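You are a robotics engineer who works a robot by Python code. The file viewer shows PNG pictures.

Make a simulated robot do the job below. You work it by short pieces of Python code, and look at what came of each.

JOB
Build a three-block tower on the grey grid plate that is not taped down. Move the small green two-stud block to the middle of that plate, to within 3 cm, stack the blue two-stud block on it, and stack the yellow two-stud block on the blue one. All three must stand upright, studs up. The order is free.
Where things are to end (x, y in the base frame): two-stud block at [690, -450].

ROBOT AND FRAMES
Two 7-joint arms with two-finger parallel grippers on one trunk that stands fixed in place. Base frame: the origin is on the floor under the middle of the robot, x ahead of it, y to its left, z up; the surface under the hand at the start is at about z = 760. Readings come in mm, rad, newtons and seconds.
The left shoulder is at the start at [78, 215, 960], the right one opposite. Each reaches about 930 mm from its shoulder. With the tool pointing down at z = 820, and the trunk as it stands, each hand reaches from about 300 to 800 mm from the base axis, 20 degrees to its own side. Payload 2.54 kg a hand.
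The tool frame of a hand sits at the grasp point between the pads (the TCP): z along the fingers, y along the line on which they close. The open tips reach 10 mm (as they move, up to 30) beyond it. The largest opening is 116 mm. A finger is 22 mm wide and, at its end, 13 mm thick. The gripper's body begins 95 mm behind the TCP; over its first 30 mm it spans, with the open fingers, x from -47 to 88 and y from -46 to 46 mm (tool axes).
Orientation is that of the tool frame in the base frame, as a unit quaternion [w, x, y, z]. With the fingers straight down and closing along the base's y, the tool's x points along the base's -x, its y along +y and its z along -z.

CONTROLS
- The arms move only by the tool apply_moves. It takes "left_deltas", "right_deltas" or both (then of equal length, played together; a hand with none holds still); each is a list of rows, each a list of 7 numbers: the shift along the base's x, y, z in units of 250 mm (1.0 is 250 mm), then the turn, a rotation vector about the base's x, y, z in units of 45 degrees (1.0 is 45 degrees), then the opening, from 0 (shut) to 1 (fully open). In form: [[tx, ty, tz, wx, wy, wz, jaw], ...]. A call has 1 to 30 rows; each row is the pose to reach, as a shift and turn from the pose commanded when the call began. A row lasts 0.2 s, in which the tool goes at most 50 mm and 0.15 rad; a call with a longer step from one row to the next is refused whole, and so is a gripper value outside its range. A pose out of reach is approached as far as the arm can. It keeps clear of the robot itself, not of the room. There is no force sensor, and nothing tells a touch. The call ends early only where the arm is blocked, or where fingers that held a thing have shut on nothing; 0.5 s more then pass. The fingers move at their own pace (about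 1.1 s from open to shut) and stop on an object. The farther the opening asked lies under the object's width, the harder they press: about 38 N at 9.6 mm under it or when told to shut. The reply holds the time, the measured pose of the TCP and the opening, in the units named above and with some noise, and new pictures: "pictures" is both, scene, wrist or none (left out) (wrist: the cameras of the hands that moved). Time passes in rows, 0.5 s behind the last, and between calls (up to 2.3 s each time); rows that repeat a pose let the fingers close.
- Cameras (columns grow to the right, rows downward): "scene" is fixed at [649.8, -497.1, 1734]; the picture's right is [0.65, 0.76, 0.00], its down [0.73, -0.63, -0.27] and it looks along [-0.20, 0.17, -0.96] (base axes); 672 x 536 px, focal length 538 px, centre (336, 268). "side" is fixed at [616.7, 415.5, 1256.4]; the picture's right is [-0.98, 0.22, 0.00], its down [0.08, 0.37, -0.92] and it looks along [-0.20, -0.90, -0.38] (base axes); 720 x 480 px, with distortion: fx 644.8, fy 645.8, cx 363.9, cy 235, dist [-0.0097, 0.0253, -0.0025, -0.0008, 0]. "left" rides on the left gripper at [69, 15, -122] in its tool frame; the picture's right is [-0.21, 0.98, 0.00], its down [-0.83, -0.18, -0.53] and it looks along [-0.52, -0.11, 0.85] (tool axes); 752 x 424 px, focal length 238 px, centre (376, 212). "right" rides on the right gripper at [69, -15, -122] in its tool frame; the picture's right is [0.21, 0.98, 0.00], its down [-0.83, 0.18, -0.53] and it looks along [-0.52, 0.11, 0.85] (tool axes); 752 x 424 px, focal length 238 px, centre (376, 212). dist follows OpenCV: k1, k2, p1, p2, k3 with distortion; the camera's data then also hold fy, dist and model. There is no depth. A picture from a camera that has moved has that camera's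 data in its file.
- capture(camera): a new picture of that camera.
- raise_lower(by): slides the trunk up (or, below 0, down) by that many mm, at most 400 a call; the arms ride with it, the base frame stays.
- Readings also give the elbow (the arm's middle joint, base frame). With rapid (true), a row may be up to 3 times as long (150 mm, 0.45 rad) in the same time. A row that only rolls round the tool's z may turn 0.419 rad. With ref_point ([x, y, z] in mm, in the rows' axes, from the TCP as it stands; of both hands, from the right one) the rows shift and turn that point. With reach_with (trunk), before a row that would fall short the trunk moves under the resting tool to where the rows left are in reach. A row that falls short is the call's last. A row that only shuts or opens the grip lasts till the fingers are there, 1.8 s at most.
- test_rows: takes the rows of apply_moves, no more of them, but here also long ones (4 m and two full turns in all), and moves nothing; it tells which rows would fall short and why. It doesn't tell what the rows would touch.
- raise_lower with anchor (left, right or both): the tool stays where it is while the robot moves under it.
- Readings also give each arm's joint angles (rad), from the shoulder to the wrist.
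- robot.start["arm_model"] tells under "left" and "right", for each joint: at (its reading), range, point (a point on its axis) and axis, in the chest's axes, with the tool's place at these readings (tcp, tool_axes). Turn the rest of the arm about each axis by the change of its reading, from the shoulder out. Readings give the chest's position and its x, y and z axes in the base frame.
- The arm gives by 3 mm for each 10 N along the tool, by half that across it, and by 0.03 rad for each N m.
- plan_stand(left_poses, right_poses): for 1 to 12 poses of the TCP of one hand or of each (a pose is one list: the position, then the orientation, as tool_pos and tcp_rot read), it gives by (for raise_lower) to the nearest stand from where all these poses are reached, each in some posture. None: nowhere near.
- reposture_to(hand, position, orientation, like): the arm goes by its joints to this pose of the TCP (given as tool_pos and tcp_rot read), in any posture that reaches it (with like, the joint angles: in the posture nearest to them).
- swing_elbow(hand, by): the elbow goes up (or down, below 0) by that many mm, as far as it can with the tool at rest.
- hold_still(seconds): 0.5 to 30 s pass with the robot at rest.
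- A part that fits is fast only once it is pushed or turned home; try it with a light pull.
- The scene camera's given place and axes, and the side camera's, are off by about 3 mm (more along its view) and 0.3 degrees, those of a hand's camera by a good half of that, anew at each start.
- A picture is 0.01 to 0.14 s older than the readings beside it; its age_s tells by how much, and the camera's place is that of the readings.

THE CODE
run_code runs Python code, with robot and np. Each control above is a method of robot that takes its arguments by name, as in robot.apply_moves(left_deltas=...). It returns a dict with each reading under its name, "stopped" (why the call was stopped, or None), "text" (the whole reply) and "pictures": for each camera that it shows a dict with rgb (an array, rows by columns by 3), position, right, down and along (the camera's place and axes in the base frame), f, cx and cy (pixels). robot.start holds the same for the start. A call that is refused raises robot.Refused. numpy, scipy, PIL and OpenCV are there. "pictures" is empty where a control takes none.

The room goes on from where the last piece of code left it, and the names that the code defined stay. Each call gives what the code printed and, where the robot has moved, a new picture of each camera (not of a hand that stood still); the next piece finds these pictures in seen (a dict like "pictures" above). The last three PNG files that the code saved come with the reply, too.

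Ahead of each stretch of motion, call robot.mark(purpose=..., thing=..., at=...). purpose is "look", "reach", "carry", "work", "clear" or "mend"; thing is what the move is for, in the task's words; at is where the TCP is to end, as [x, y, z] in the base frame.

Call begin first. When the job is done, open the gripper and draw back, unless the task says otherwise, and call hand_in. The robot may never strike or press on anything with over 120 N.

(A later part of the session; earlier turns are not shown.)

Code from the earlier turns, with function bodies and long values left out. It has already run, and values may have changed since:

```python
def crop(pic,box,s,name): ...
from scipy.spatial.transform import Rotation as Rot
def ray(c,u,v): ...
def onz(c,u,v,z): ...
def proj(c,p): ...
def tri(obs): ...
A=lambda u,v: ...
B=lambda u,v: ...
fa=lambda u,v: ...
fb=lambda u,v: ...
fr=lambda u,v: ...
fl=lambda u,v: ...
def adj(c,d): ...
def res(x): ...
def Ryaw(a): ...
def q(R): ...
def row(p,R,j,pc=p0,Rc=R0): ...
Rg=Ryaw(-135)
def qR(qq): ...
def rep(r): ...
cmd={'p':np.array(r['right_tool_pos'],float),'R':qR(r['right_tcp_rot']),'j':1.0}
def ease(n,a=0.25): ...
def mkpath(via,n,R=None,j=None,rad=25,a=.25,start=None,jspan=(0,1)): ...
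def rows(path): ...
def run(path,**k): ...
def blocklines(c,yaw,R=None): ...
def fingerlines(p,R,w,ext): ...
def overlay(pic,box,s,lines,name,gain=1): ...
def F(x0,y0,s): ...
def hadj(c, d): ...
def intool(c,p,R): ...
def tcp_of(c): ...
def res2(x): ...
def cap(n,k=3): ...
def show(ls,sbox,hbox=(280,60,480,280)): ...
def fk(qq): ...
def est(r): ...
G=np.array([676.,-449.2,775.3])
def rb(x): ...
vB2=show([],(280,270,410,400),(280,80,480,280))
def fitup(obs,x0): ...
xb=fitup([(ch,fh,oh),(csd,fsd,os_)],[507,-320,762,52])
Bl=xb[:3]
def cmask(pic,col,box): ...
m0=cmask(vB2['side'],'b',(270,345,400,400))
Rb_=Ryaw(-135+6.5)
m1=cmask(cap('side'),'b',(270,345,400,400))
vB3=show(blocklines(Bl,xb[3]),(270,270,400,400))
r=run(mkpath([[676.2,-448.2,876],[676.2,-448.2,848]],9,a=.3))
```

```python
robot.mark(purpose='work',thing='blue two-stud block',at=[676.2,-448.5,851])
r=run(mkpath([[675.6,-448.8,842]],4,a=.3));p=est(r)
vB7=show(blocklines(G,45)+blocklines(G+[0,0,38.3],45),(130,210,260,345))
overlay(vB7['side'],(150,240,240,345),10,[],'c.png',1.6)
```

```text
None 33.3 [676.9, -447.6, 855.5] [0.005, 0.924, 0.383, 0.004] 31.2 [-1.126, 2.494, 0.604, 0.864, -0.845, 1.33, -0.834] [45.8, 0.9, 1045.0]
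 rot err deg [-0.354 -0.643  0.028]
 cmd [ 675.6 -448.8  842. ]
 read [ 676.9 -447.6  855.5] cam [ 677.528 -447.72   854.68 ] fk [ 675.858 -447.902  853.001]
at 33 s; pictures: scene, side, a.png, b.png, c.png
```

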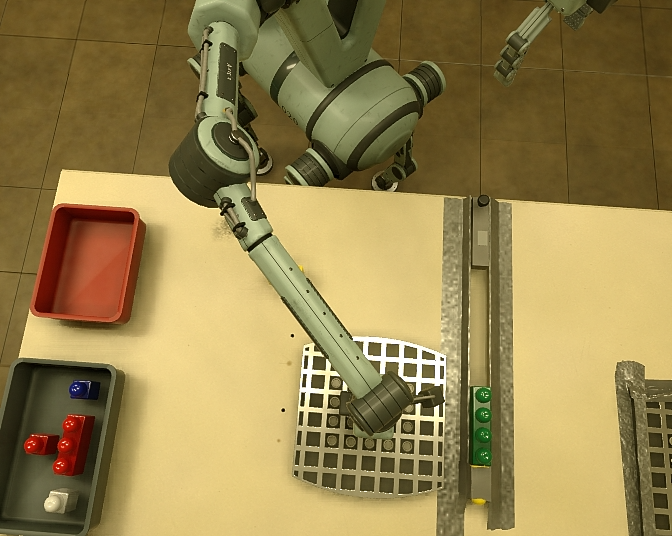

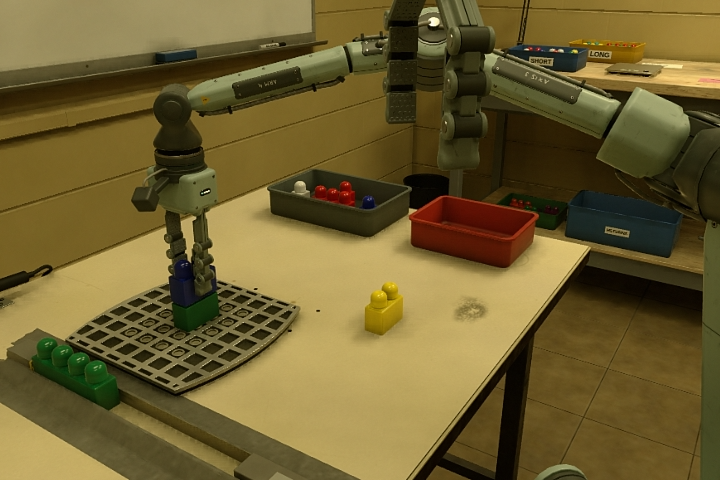

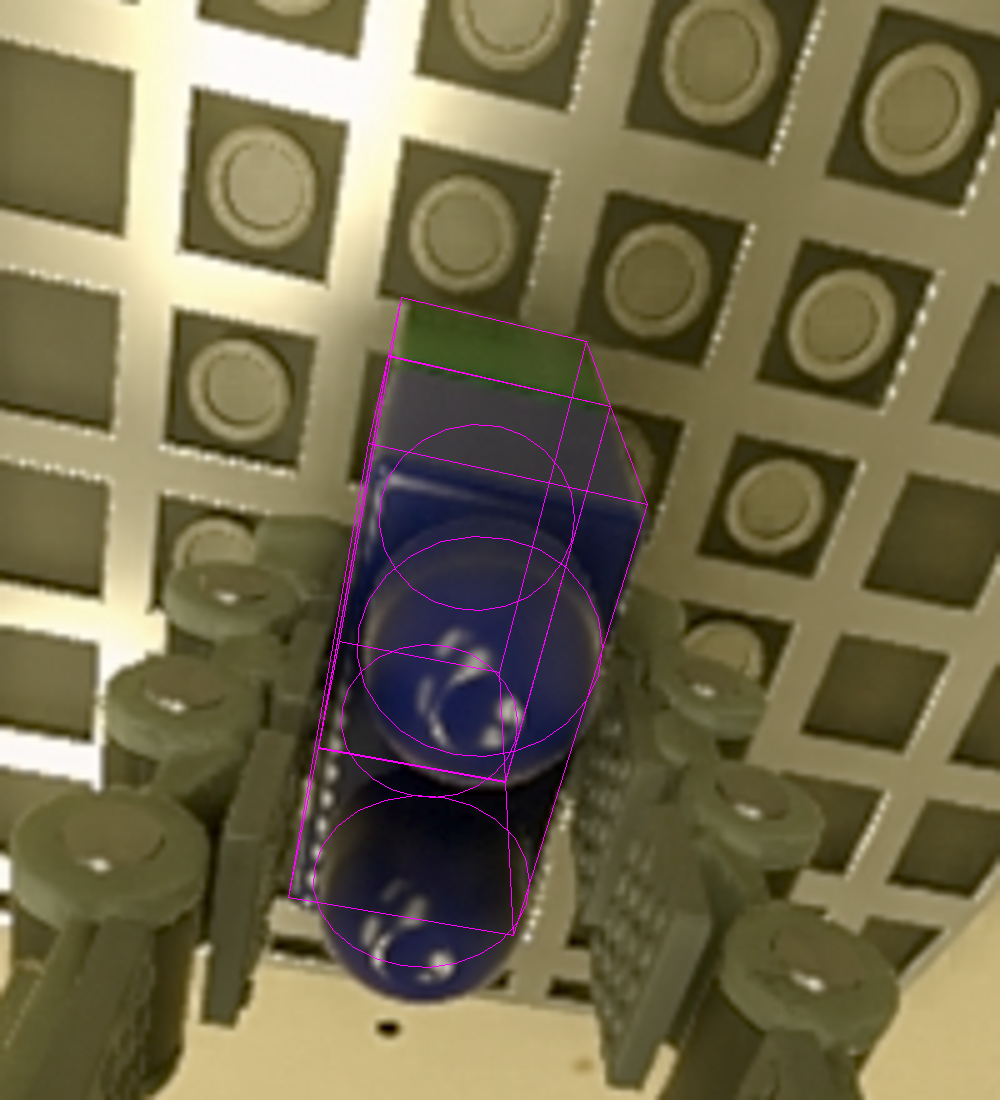

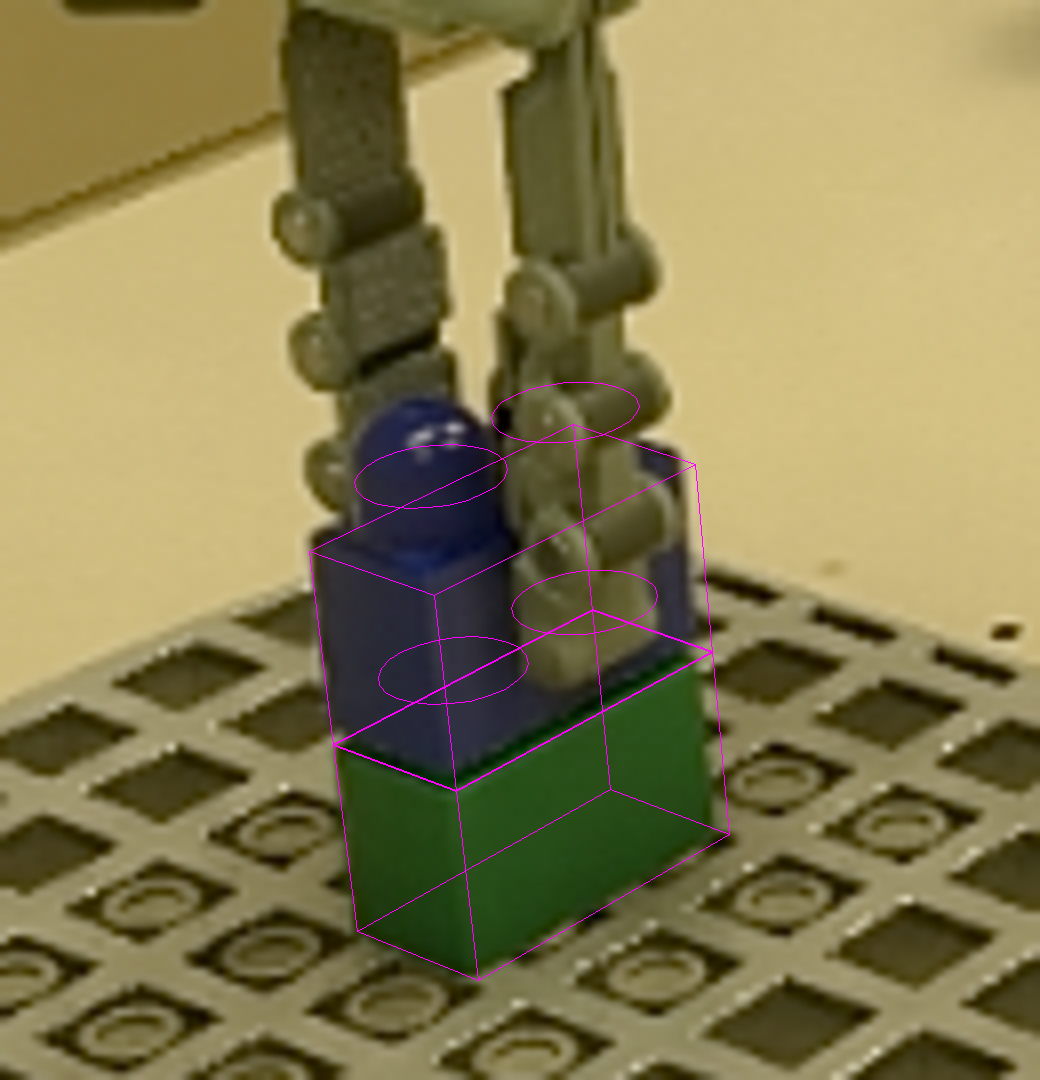

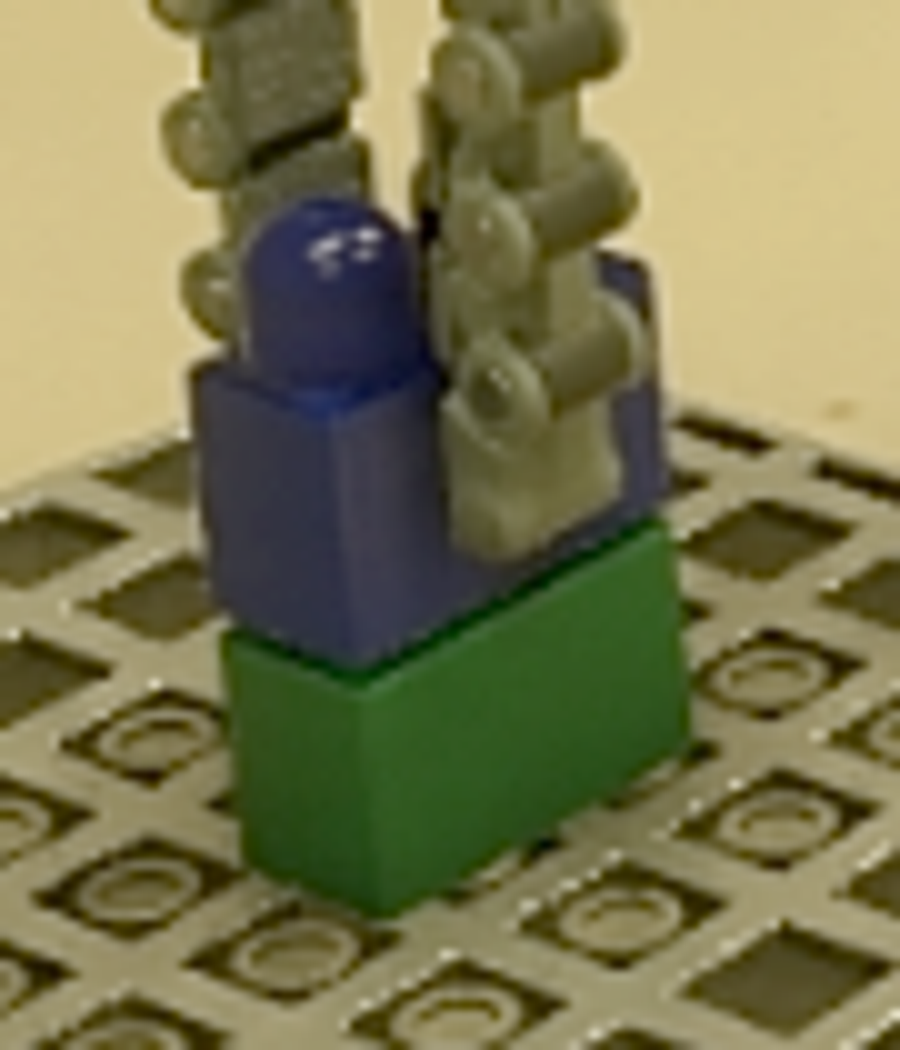

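```python
Rp=Rot.from_rotvec(np.radians([.35,.7,0]))*Rg
robot.mark(purpose='work',thing='blue two-stud block',at=[676,-449,851])
r=run(mkpath([[675.0,-449.4,836]],4,R=Rp,a=.3));p=est(r);print(r['chest axes'])
vB8=show(blocklines(G,45)+blocklines(G+[0,0,38.3],45),(130,210,260,345))
overlay(vB8['side'],(150,240,240,345),10,[],'c.png',1.6)
```

```text
None 34.3 [676.9, -447.5, 855.4] [0.005, 0.924, 0.383, 0.004] 31.2 [-1.129, 2.496, 0.602, 0.86, -0.843, 1.33, -0.836] [46.5, 0.5, 1045.3]
 rot err deg [-0.354 -0.643  0.028]
 cmd [ 675.  -449.4  836. ]
 read [ 676.9 -447.5  855.4] cam [ 677.495 -447.721  854.66 ] fk [ 676.73  -448.833  852.22 ]
[[1.0, 0.0, 0.0034], [0.0, 1.0, -0.0022], [-0.0034, 0.0022, 1.0]]
at 34 s; pictures: scene, side, a.png, b.png, c.png
```

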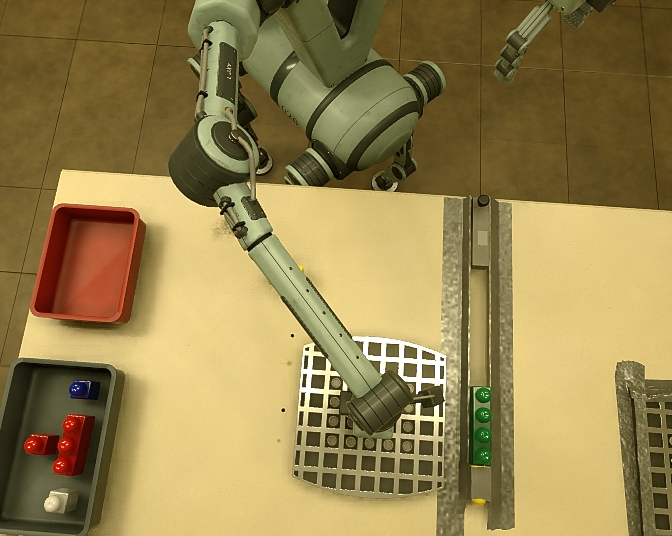

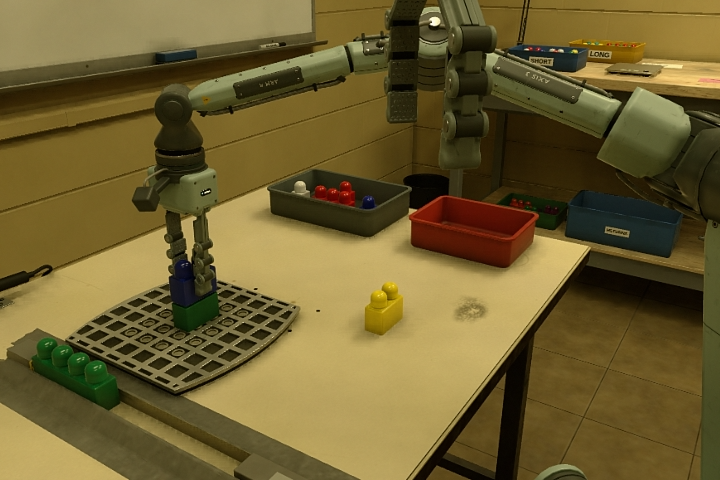

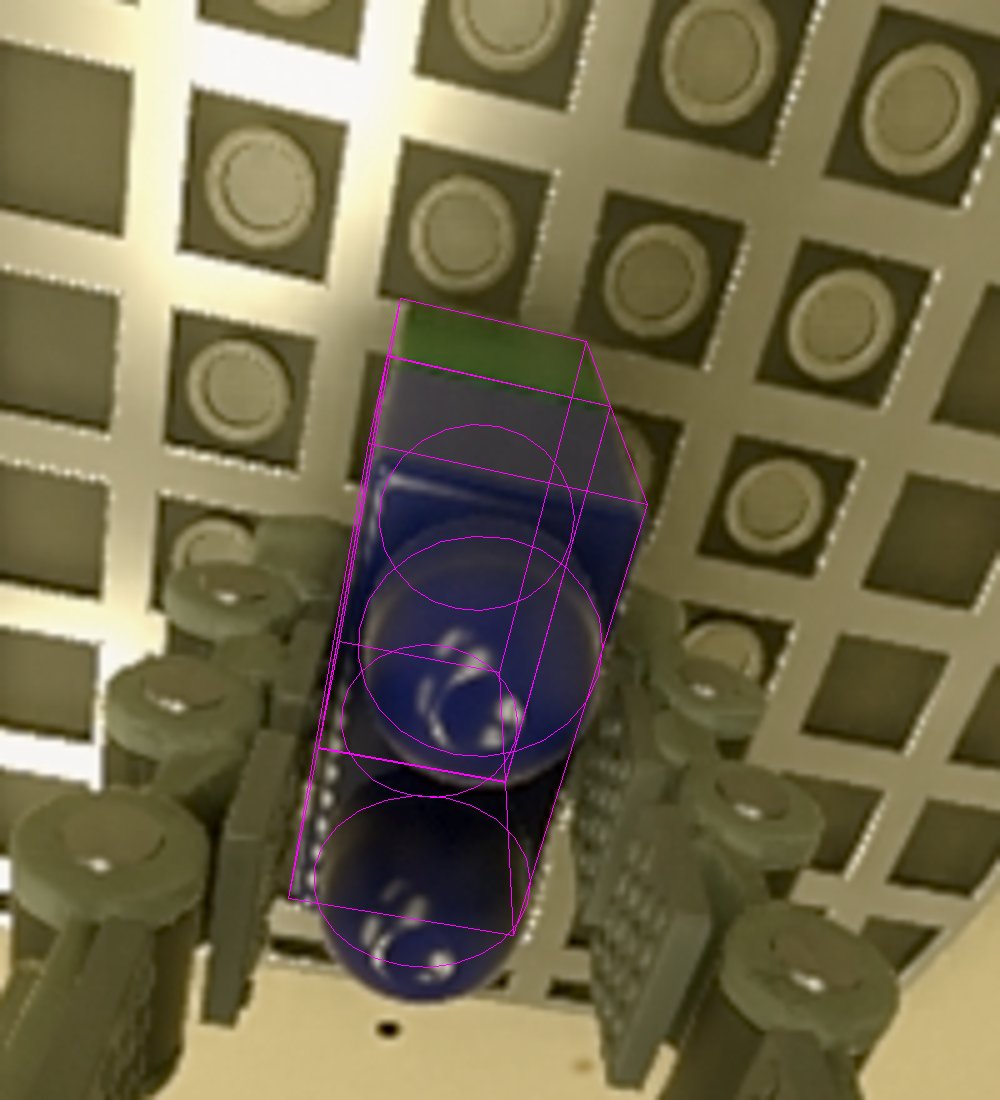

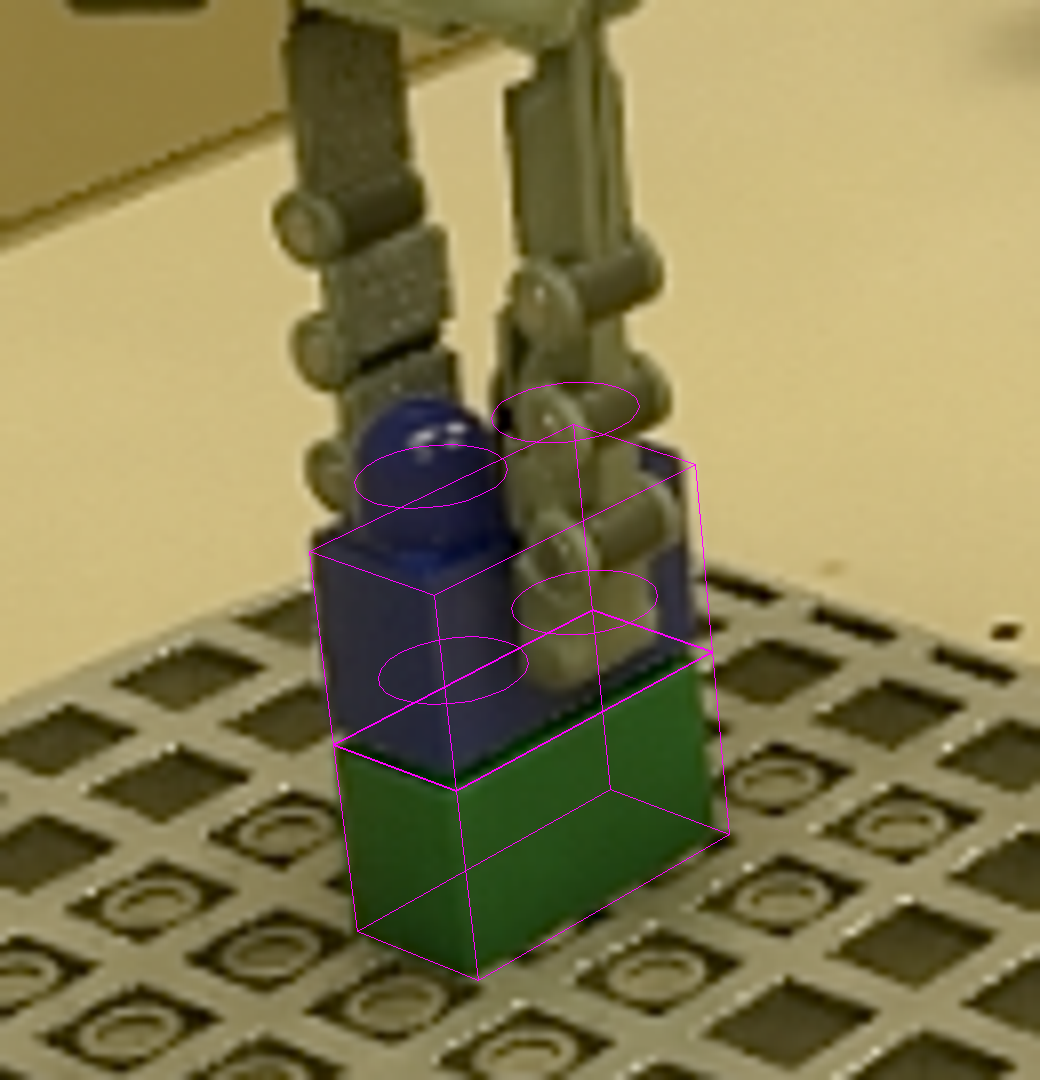

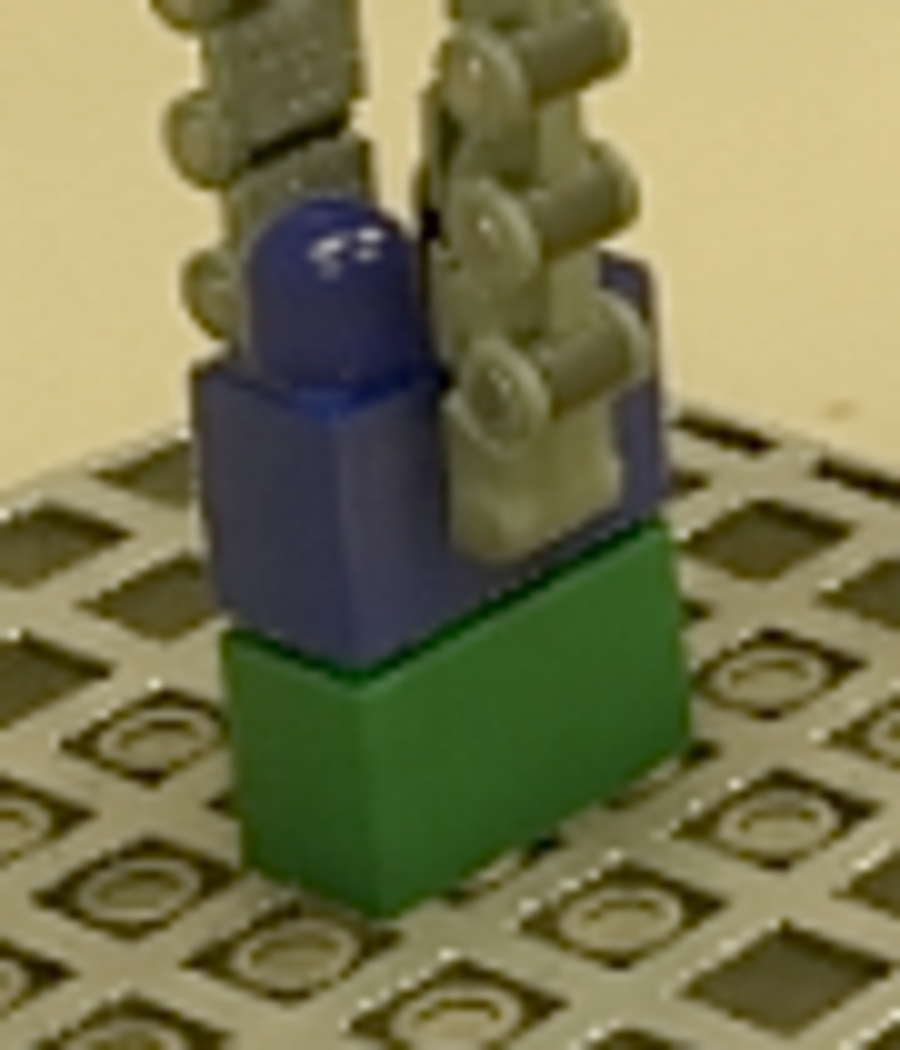

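```python
overlay(vB8['side'],(355,275,415,340),16,[],'a.png',1.0)
overlay(vB3['right'],(580,180,752,330),8,[],'b.png',1.5)
overlay(vB8['right'],(340,105,420,185),14,[],'c.png',1.8)
```

```text
at 34 s; pictures: a.png, b.png, c.png
```

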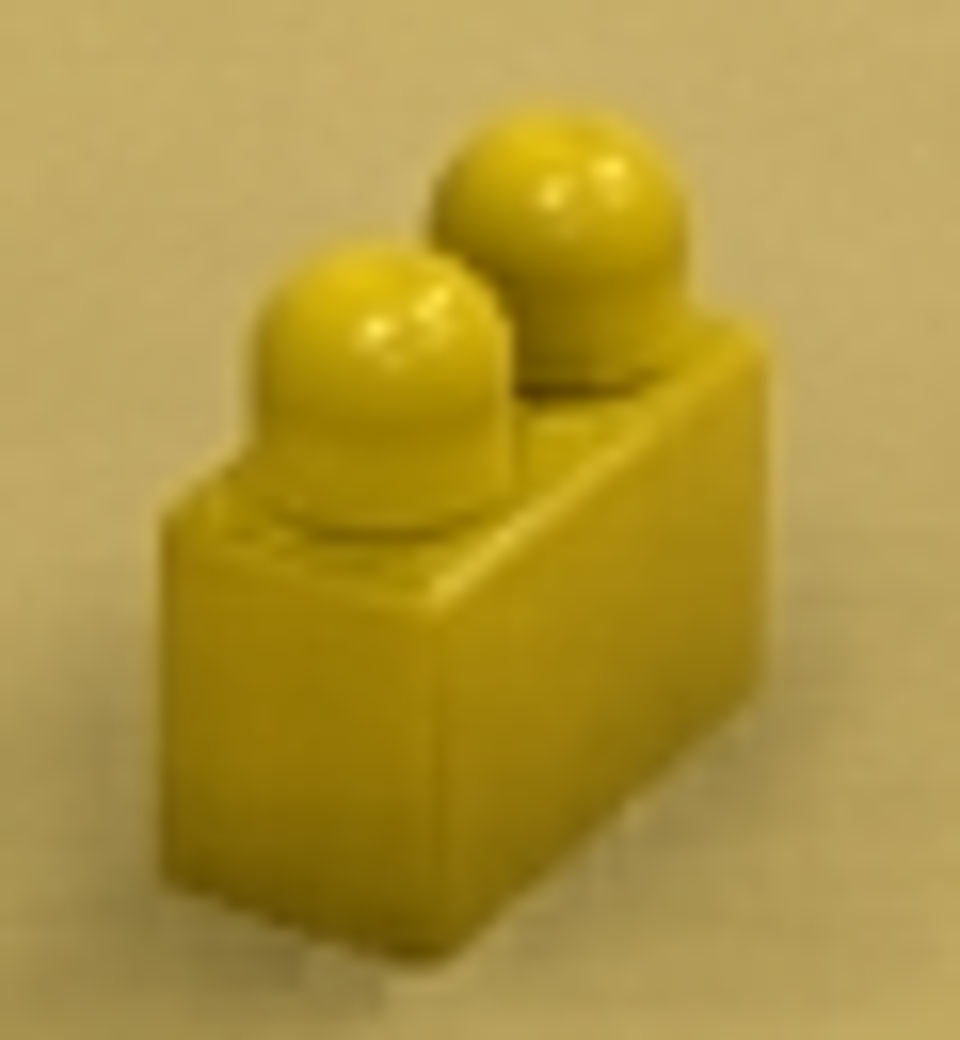

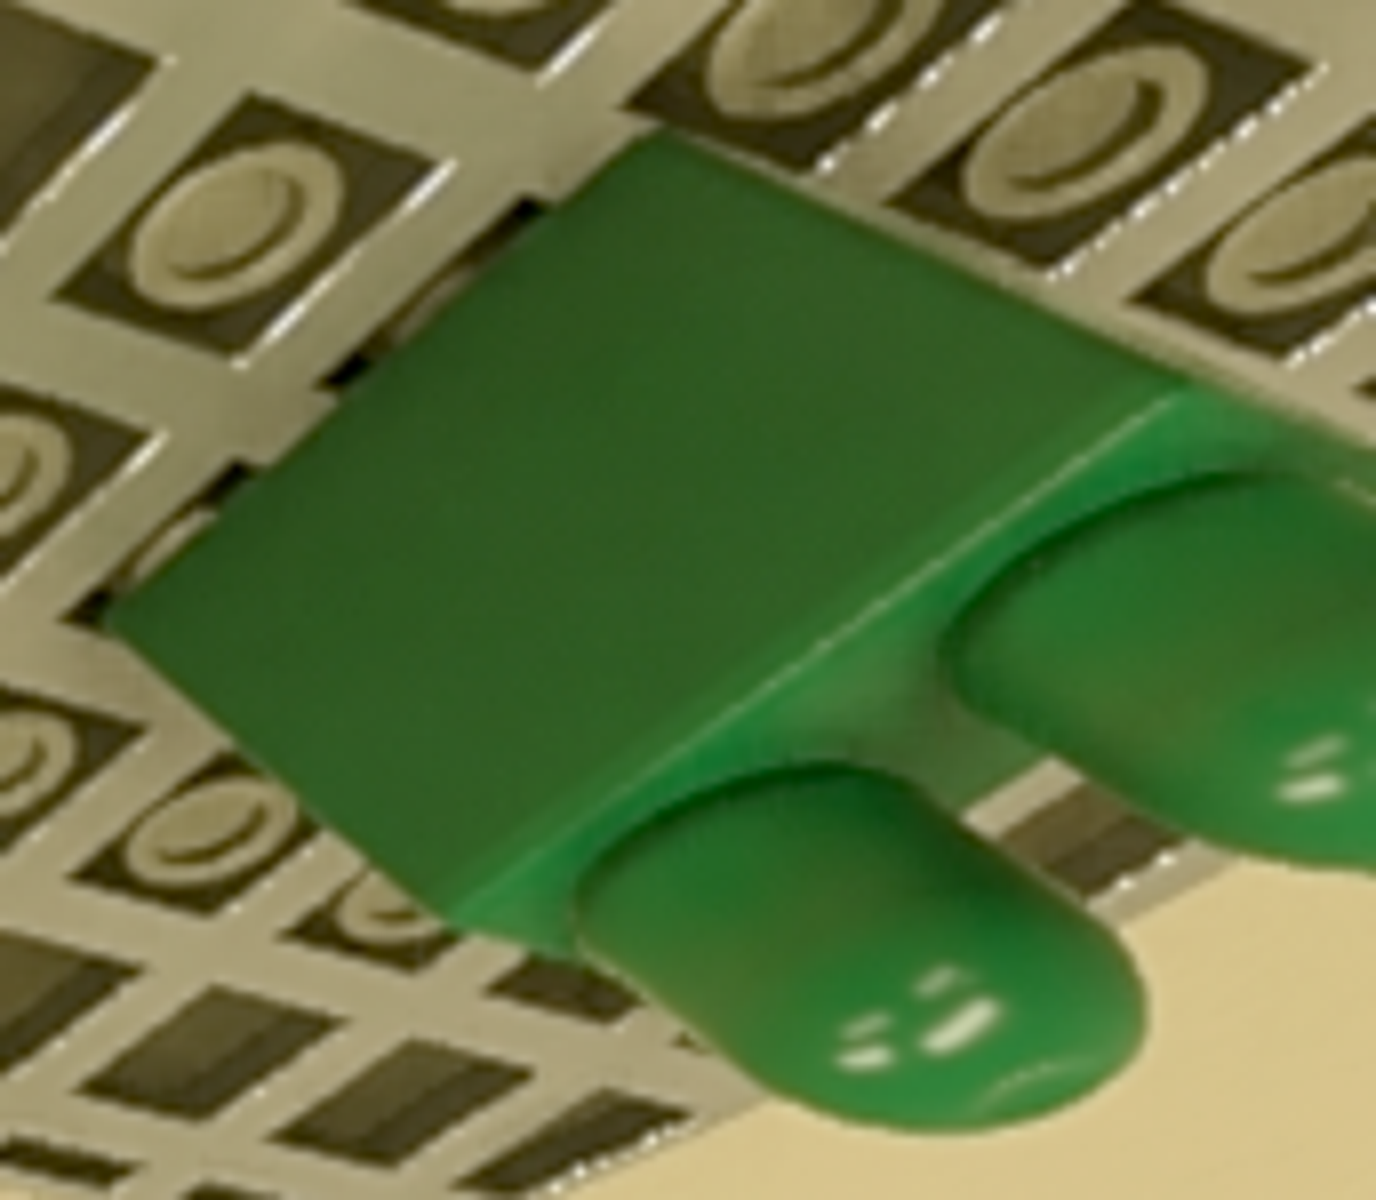

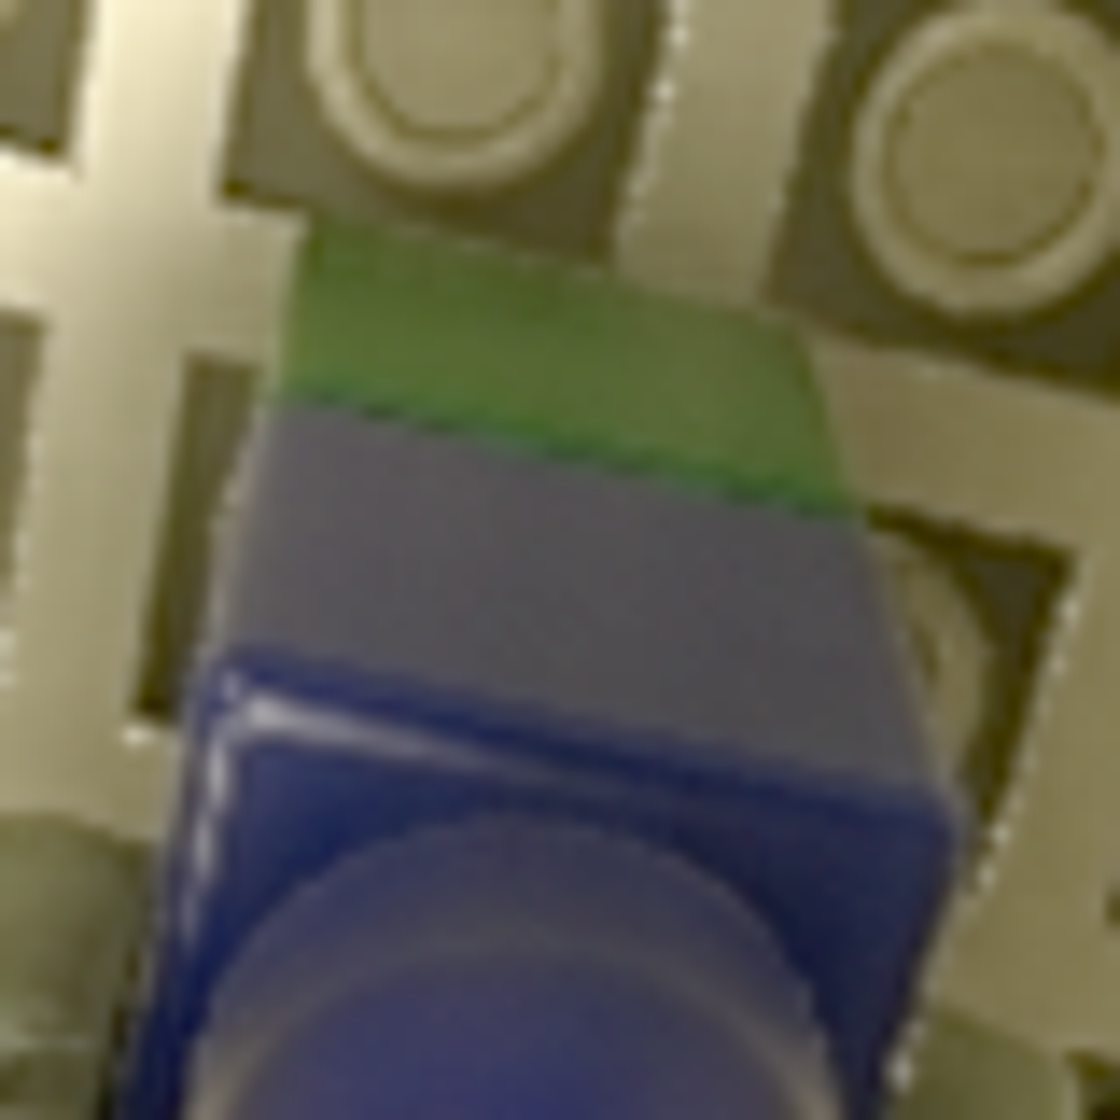

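```python
robot.mark(purpose='work',thing='blue two-stud block',at=[676.2,-448.6,862])
r=run(mkpath([[676.2,-448.4,854],[676.2,-448.4,862]],6,R=Rg,a=.3));p=est(r);print(r['chest axes'])
vB9=show(blocklines(G,45)+blocklines(G+[0,0,38.3],45),(130,210,260,345))
overlay(vB9['side'],(150,240,240,345),10,[],'c.png',1.6)
```

```text
None 35.9 [676.0, -447.8, 861.2] [0.0, 0.924, 0.383, 0.002] 31.2 [-1.11, 2.496, 0.599, 0.864, -0.836, 1.349, -0.836] [48.5, -0.7, 1044.1]
 rot err deg [ 0.088 -0.212  0.028]
 cmd [ 676.2 -448.4  862. ]
 read [ 676.  -447.8  861.2] cam [ 676.108 -448.457  861.3  ] fk [ 676.648 -448.033  860.897]
[[1.0, 0.0, 0.0], [0.0, 1.0, 0.0], [0.0, 0.0, 1.0]]
at 36 s; pictures: scene, right, side, a.png, b.png, c.png
```

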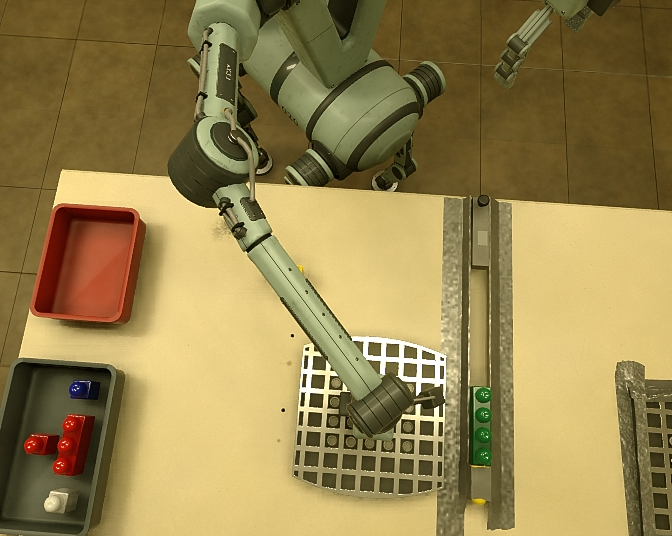

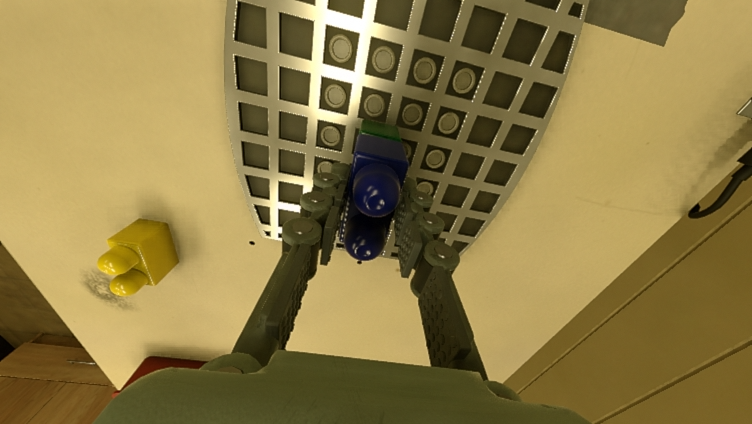

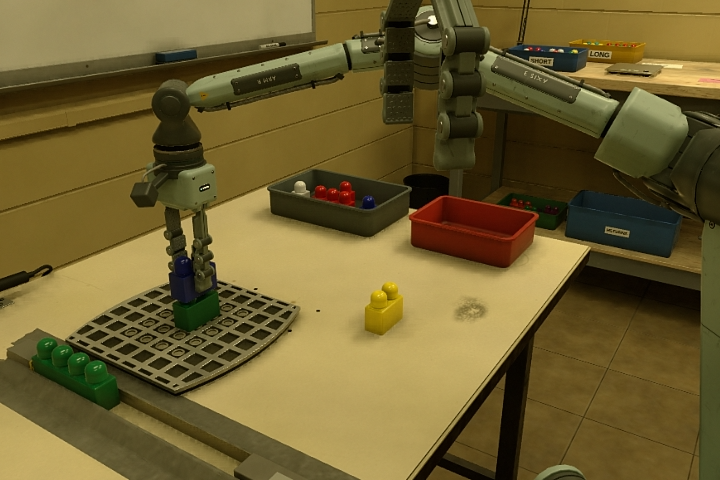

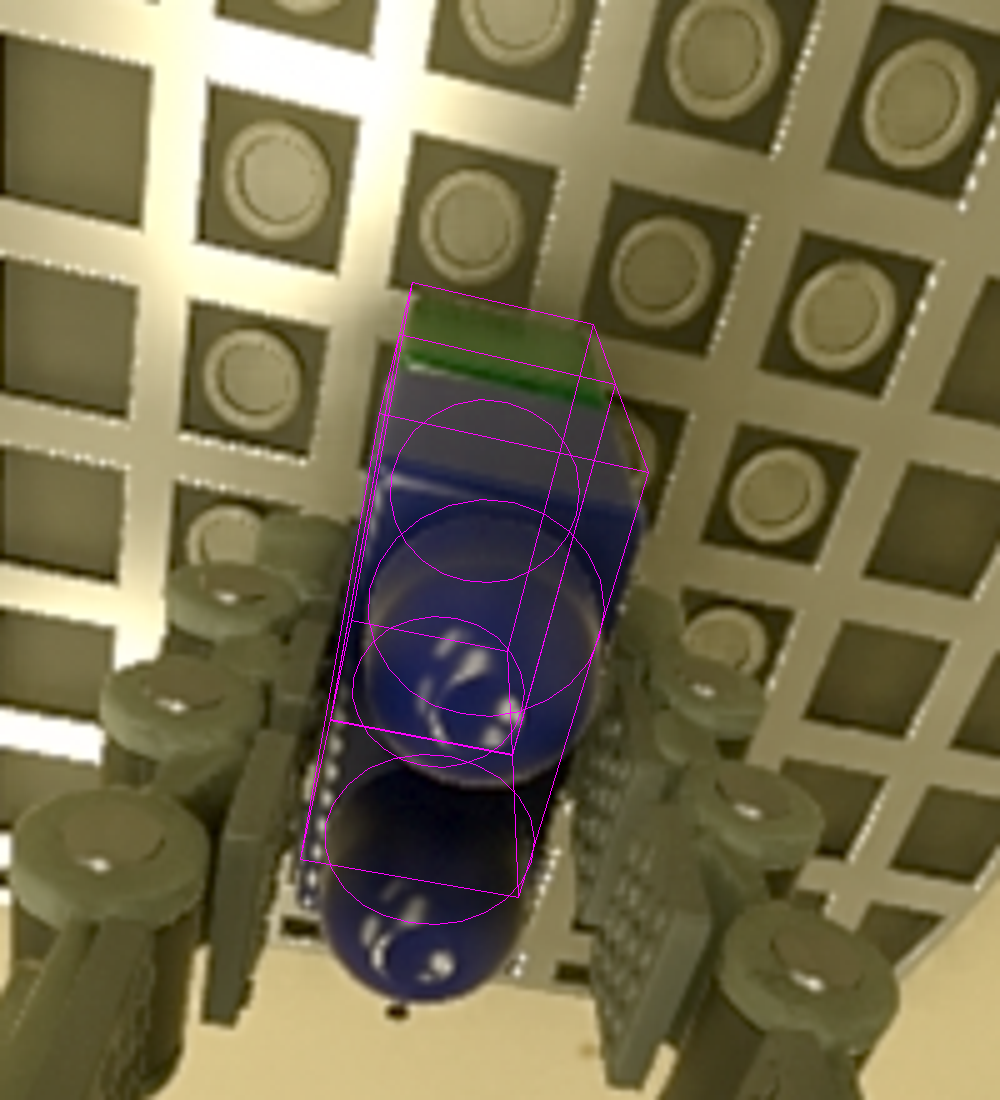

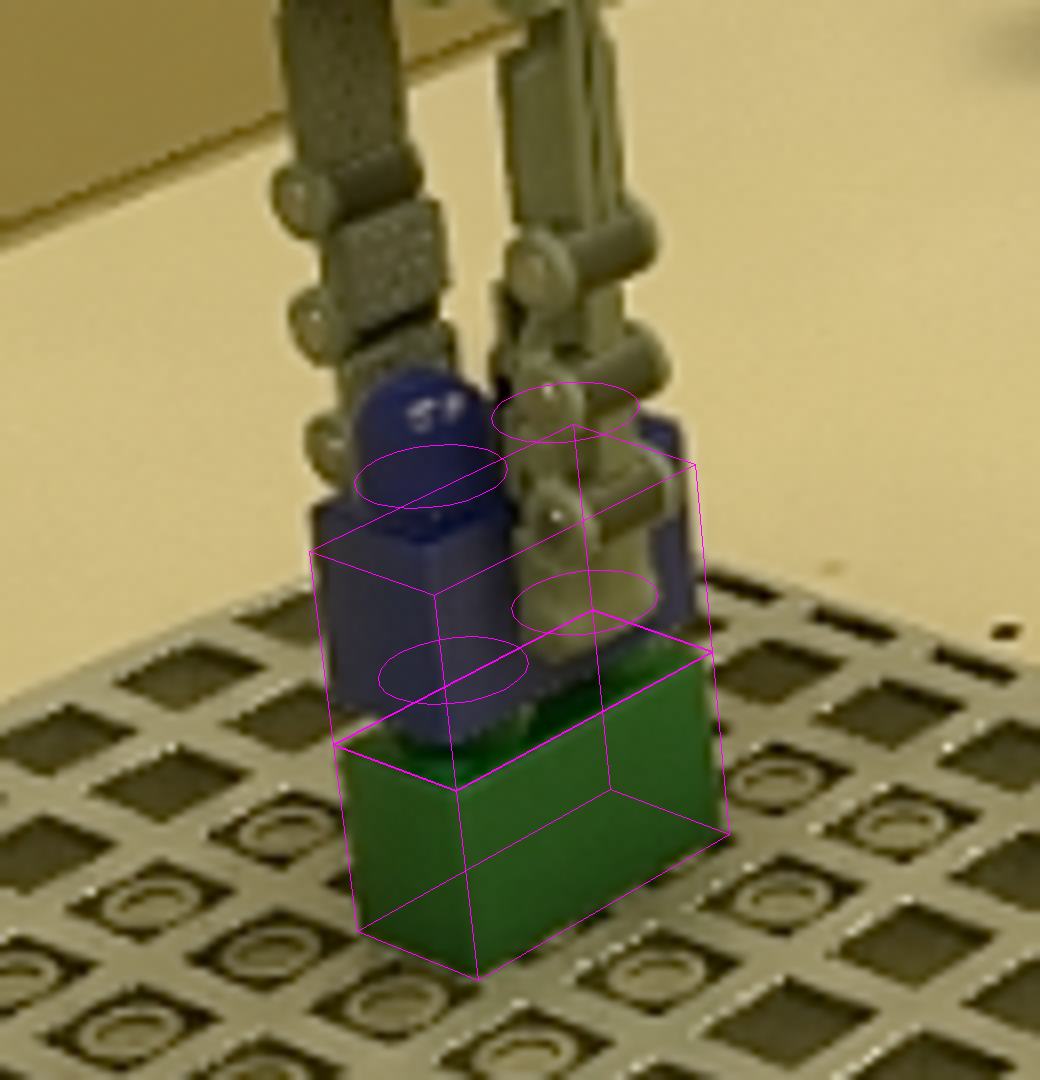

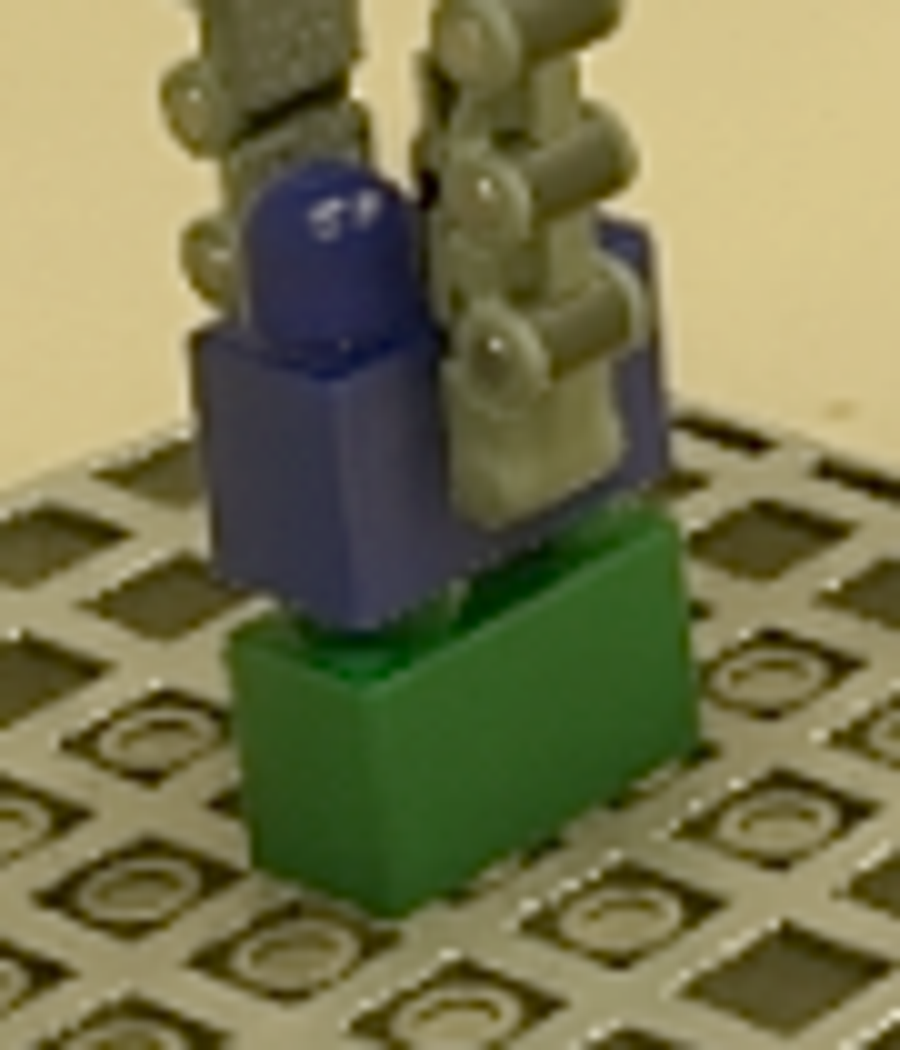

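```python
robot.mark(purpose='work',thing='blue two-stud block',at=[675.5,-448.6,882])
r=run(mkpath([[675.5,-448.6,882]],4,a=.3));p=est(r)
vB10=show(blocklines(G,45)+blocklines(np.r_[G[:2],p[2]-37.3],45),(130,210,260,345))
overlay(vB10['side'],(150,230,240,345),10,[],'c.png',1.6)
```

```text
None 37.0 [676.6, -448.3, 881.6] [0.0, 0.924, 0.383, 0.002] 31.2 [-1.084, 2.503, 0.597, 0.845, -0.831, 1.388, -0.846] [48.5, -0.6, 1044.1]
 rot err deg [ 0.088 -0.212  0.028]
 cmd [ 675.5 -448.6  882. ]
 read [ 676.6 -448.3  881.6] cam [ 677.657 -447.4    882.157] fk [ 676.323 -449.432  881.115]
at 37 s; pictures: scene, right, side, a.png, b.png, c.png
```

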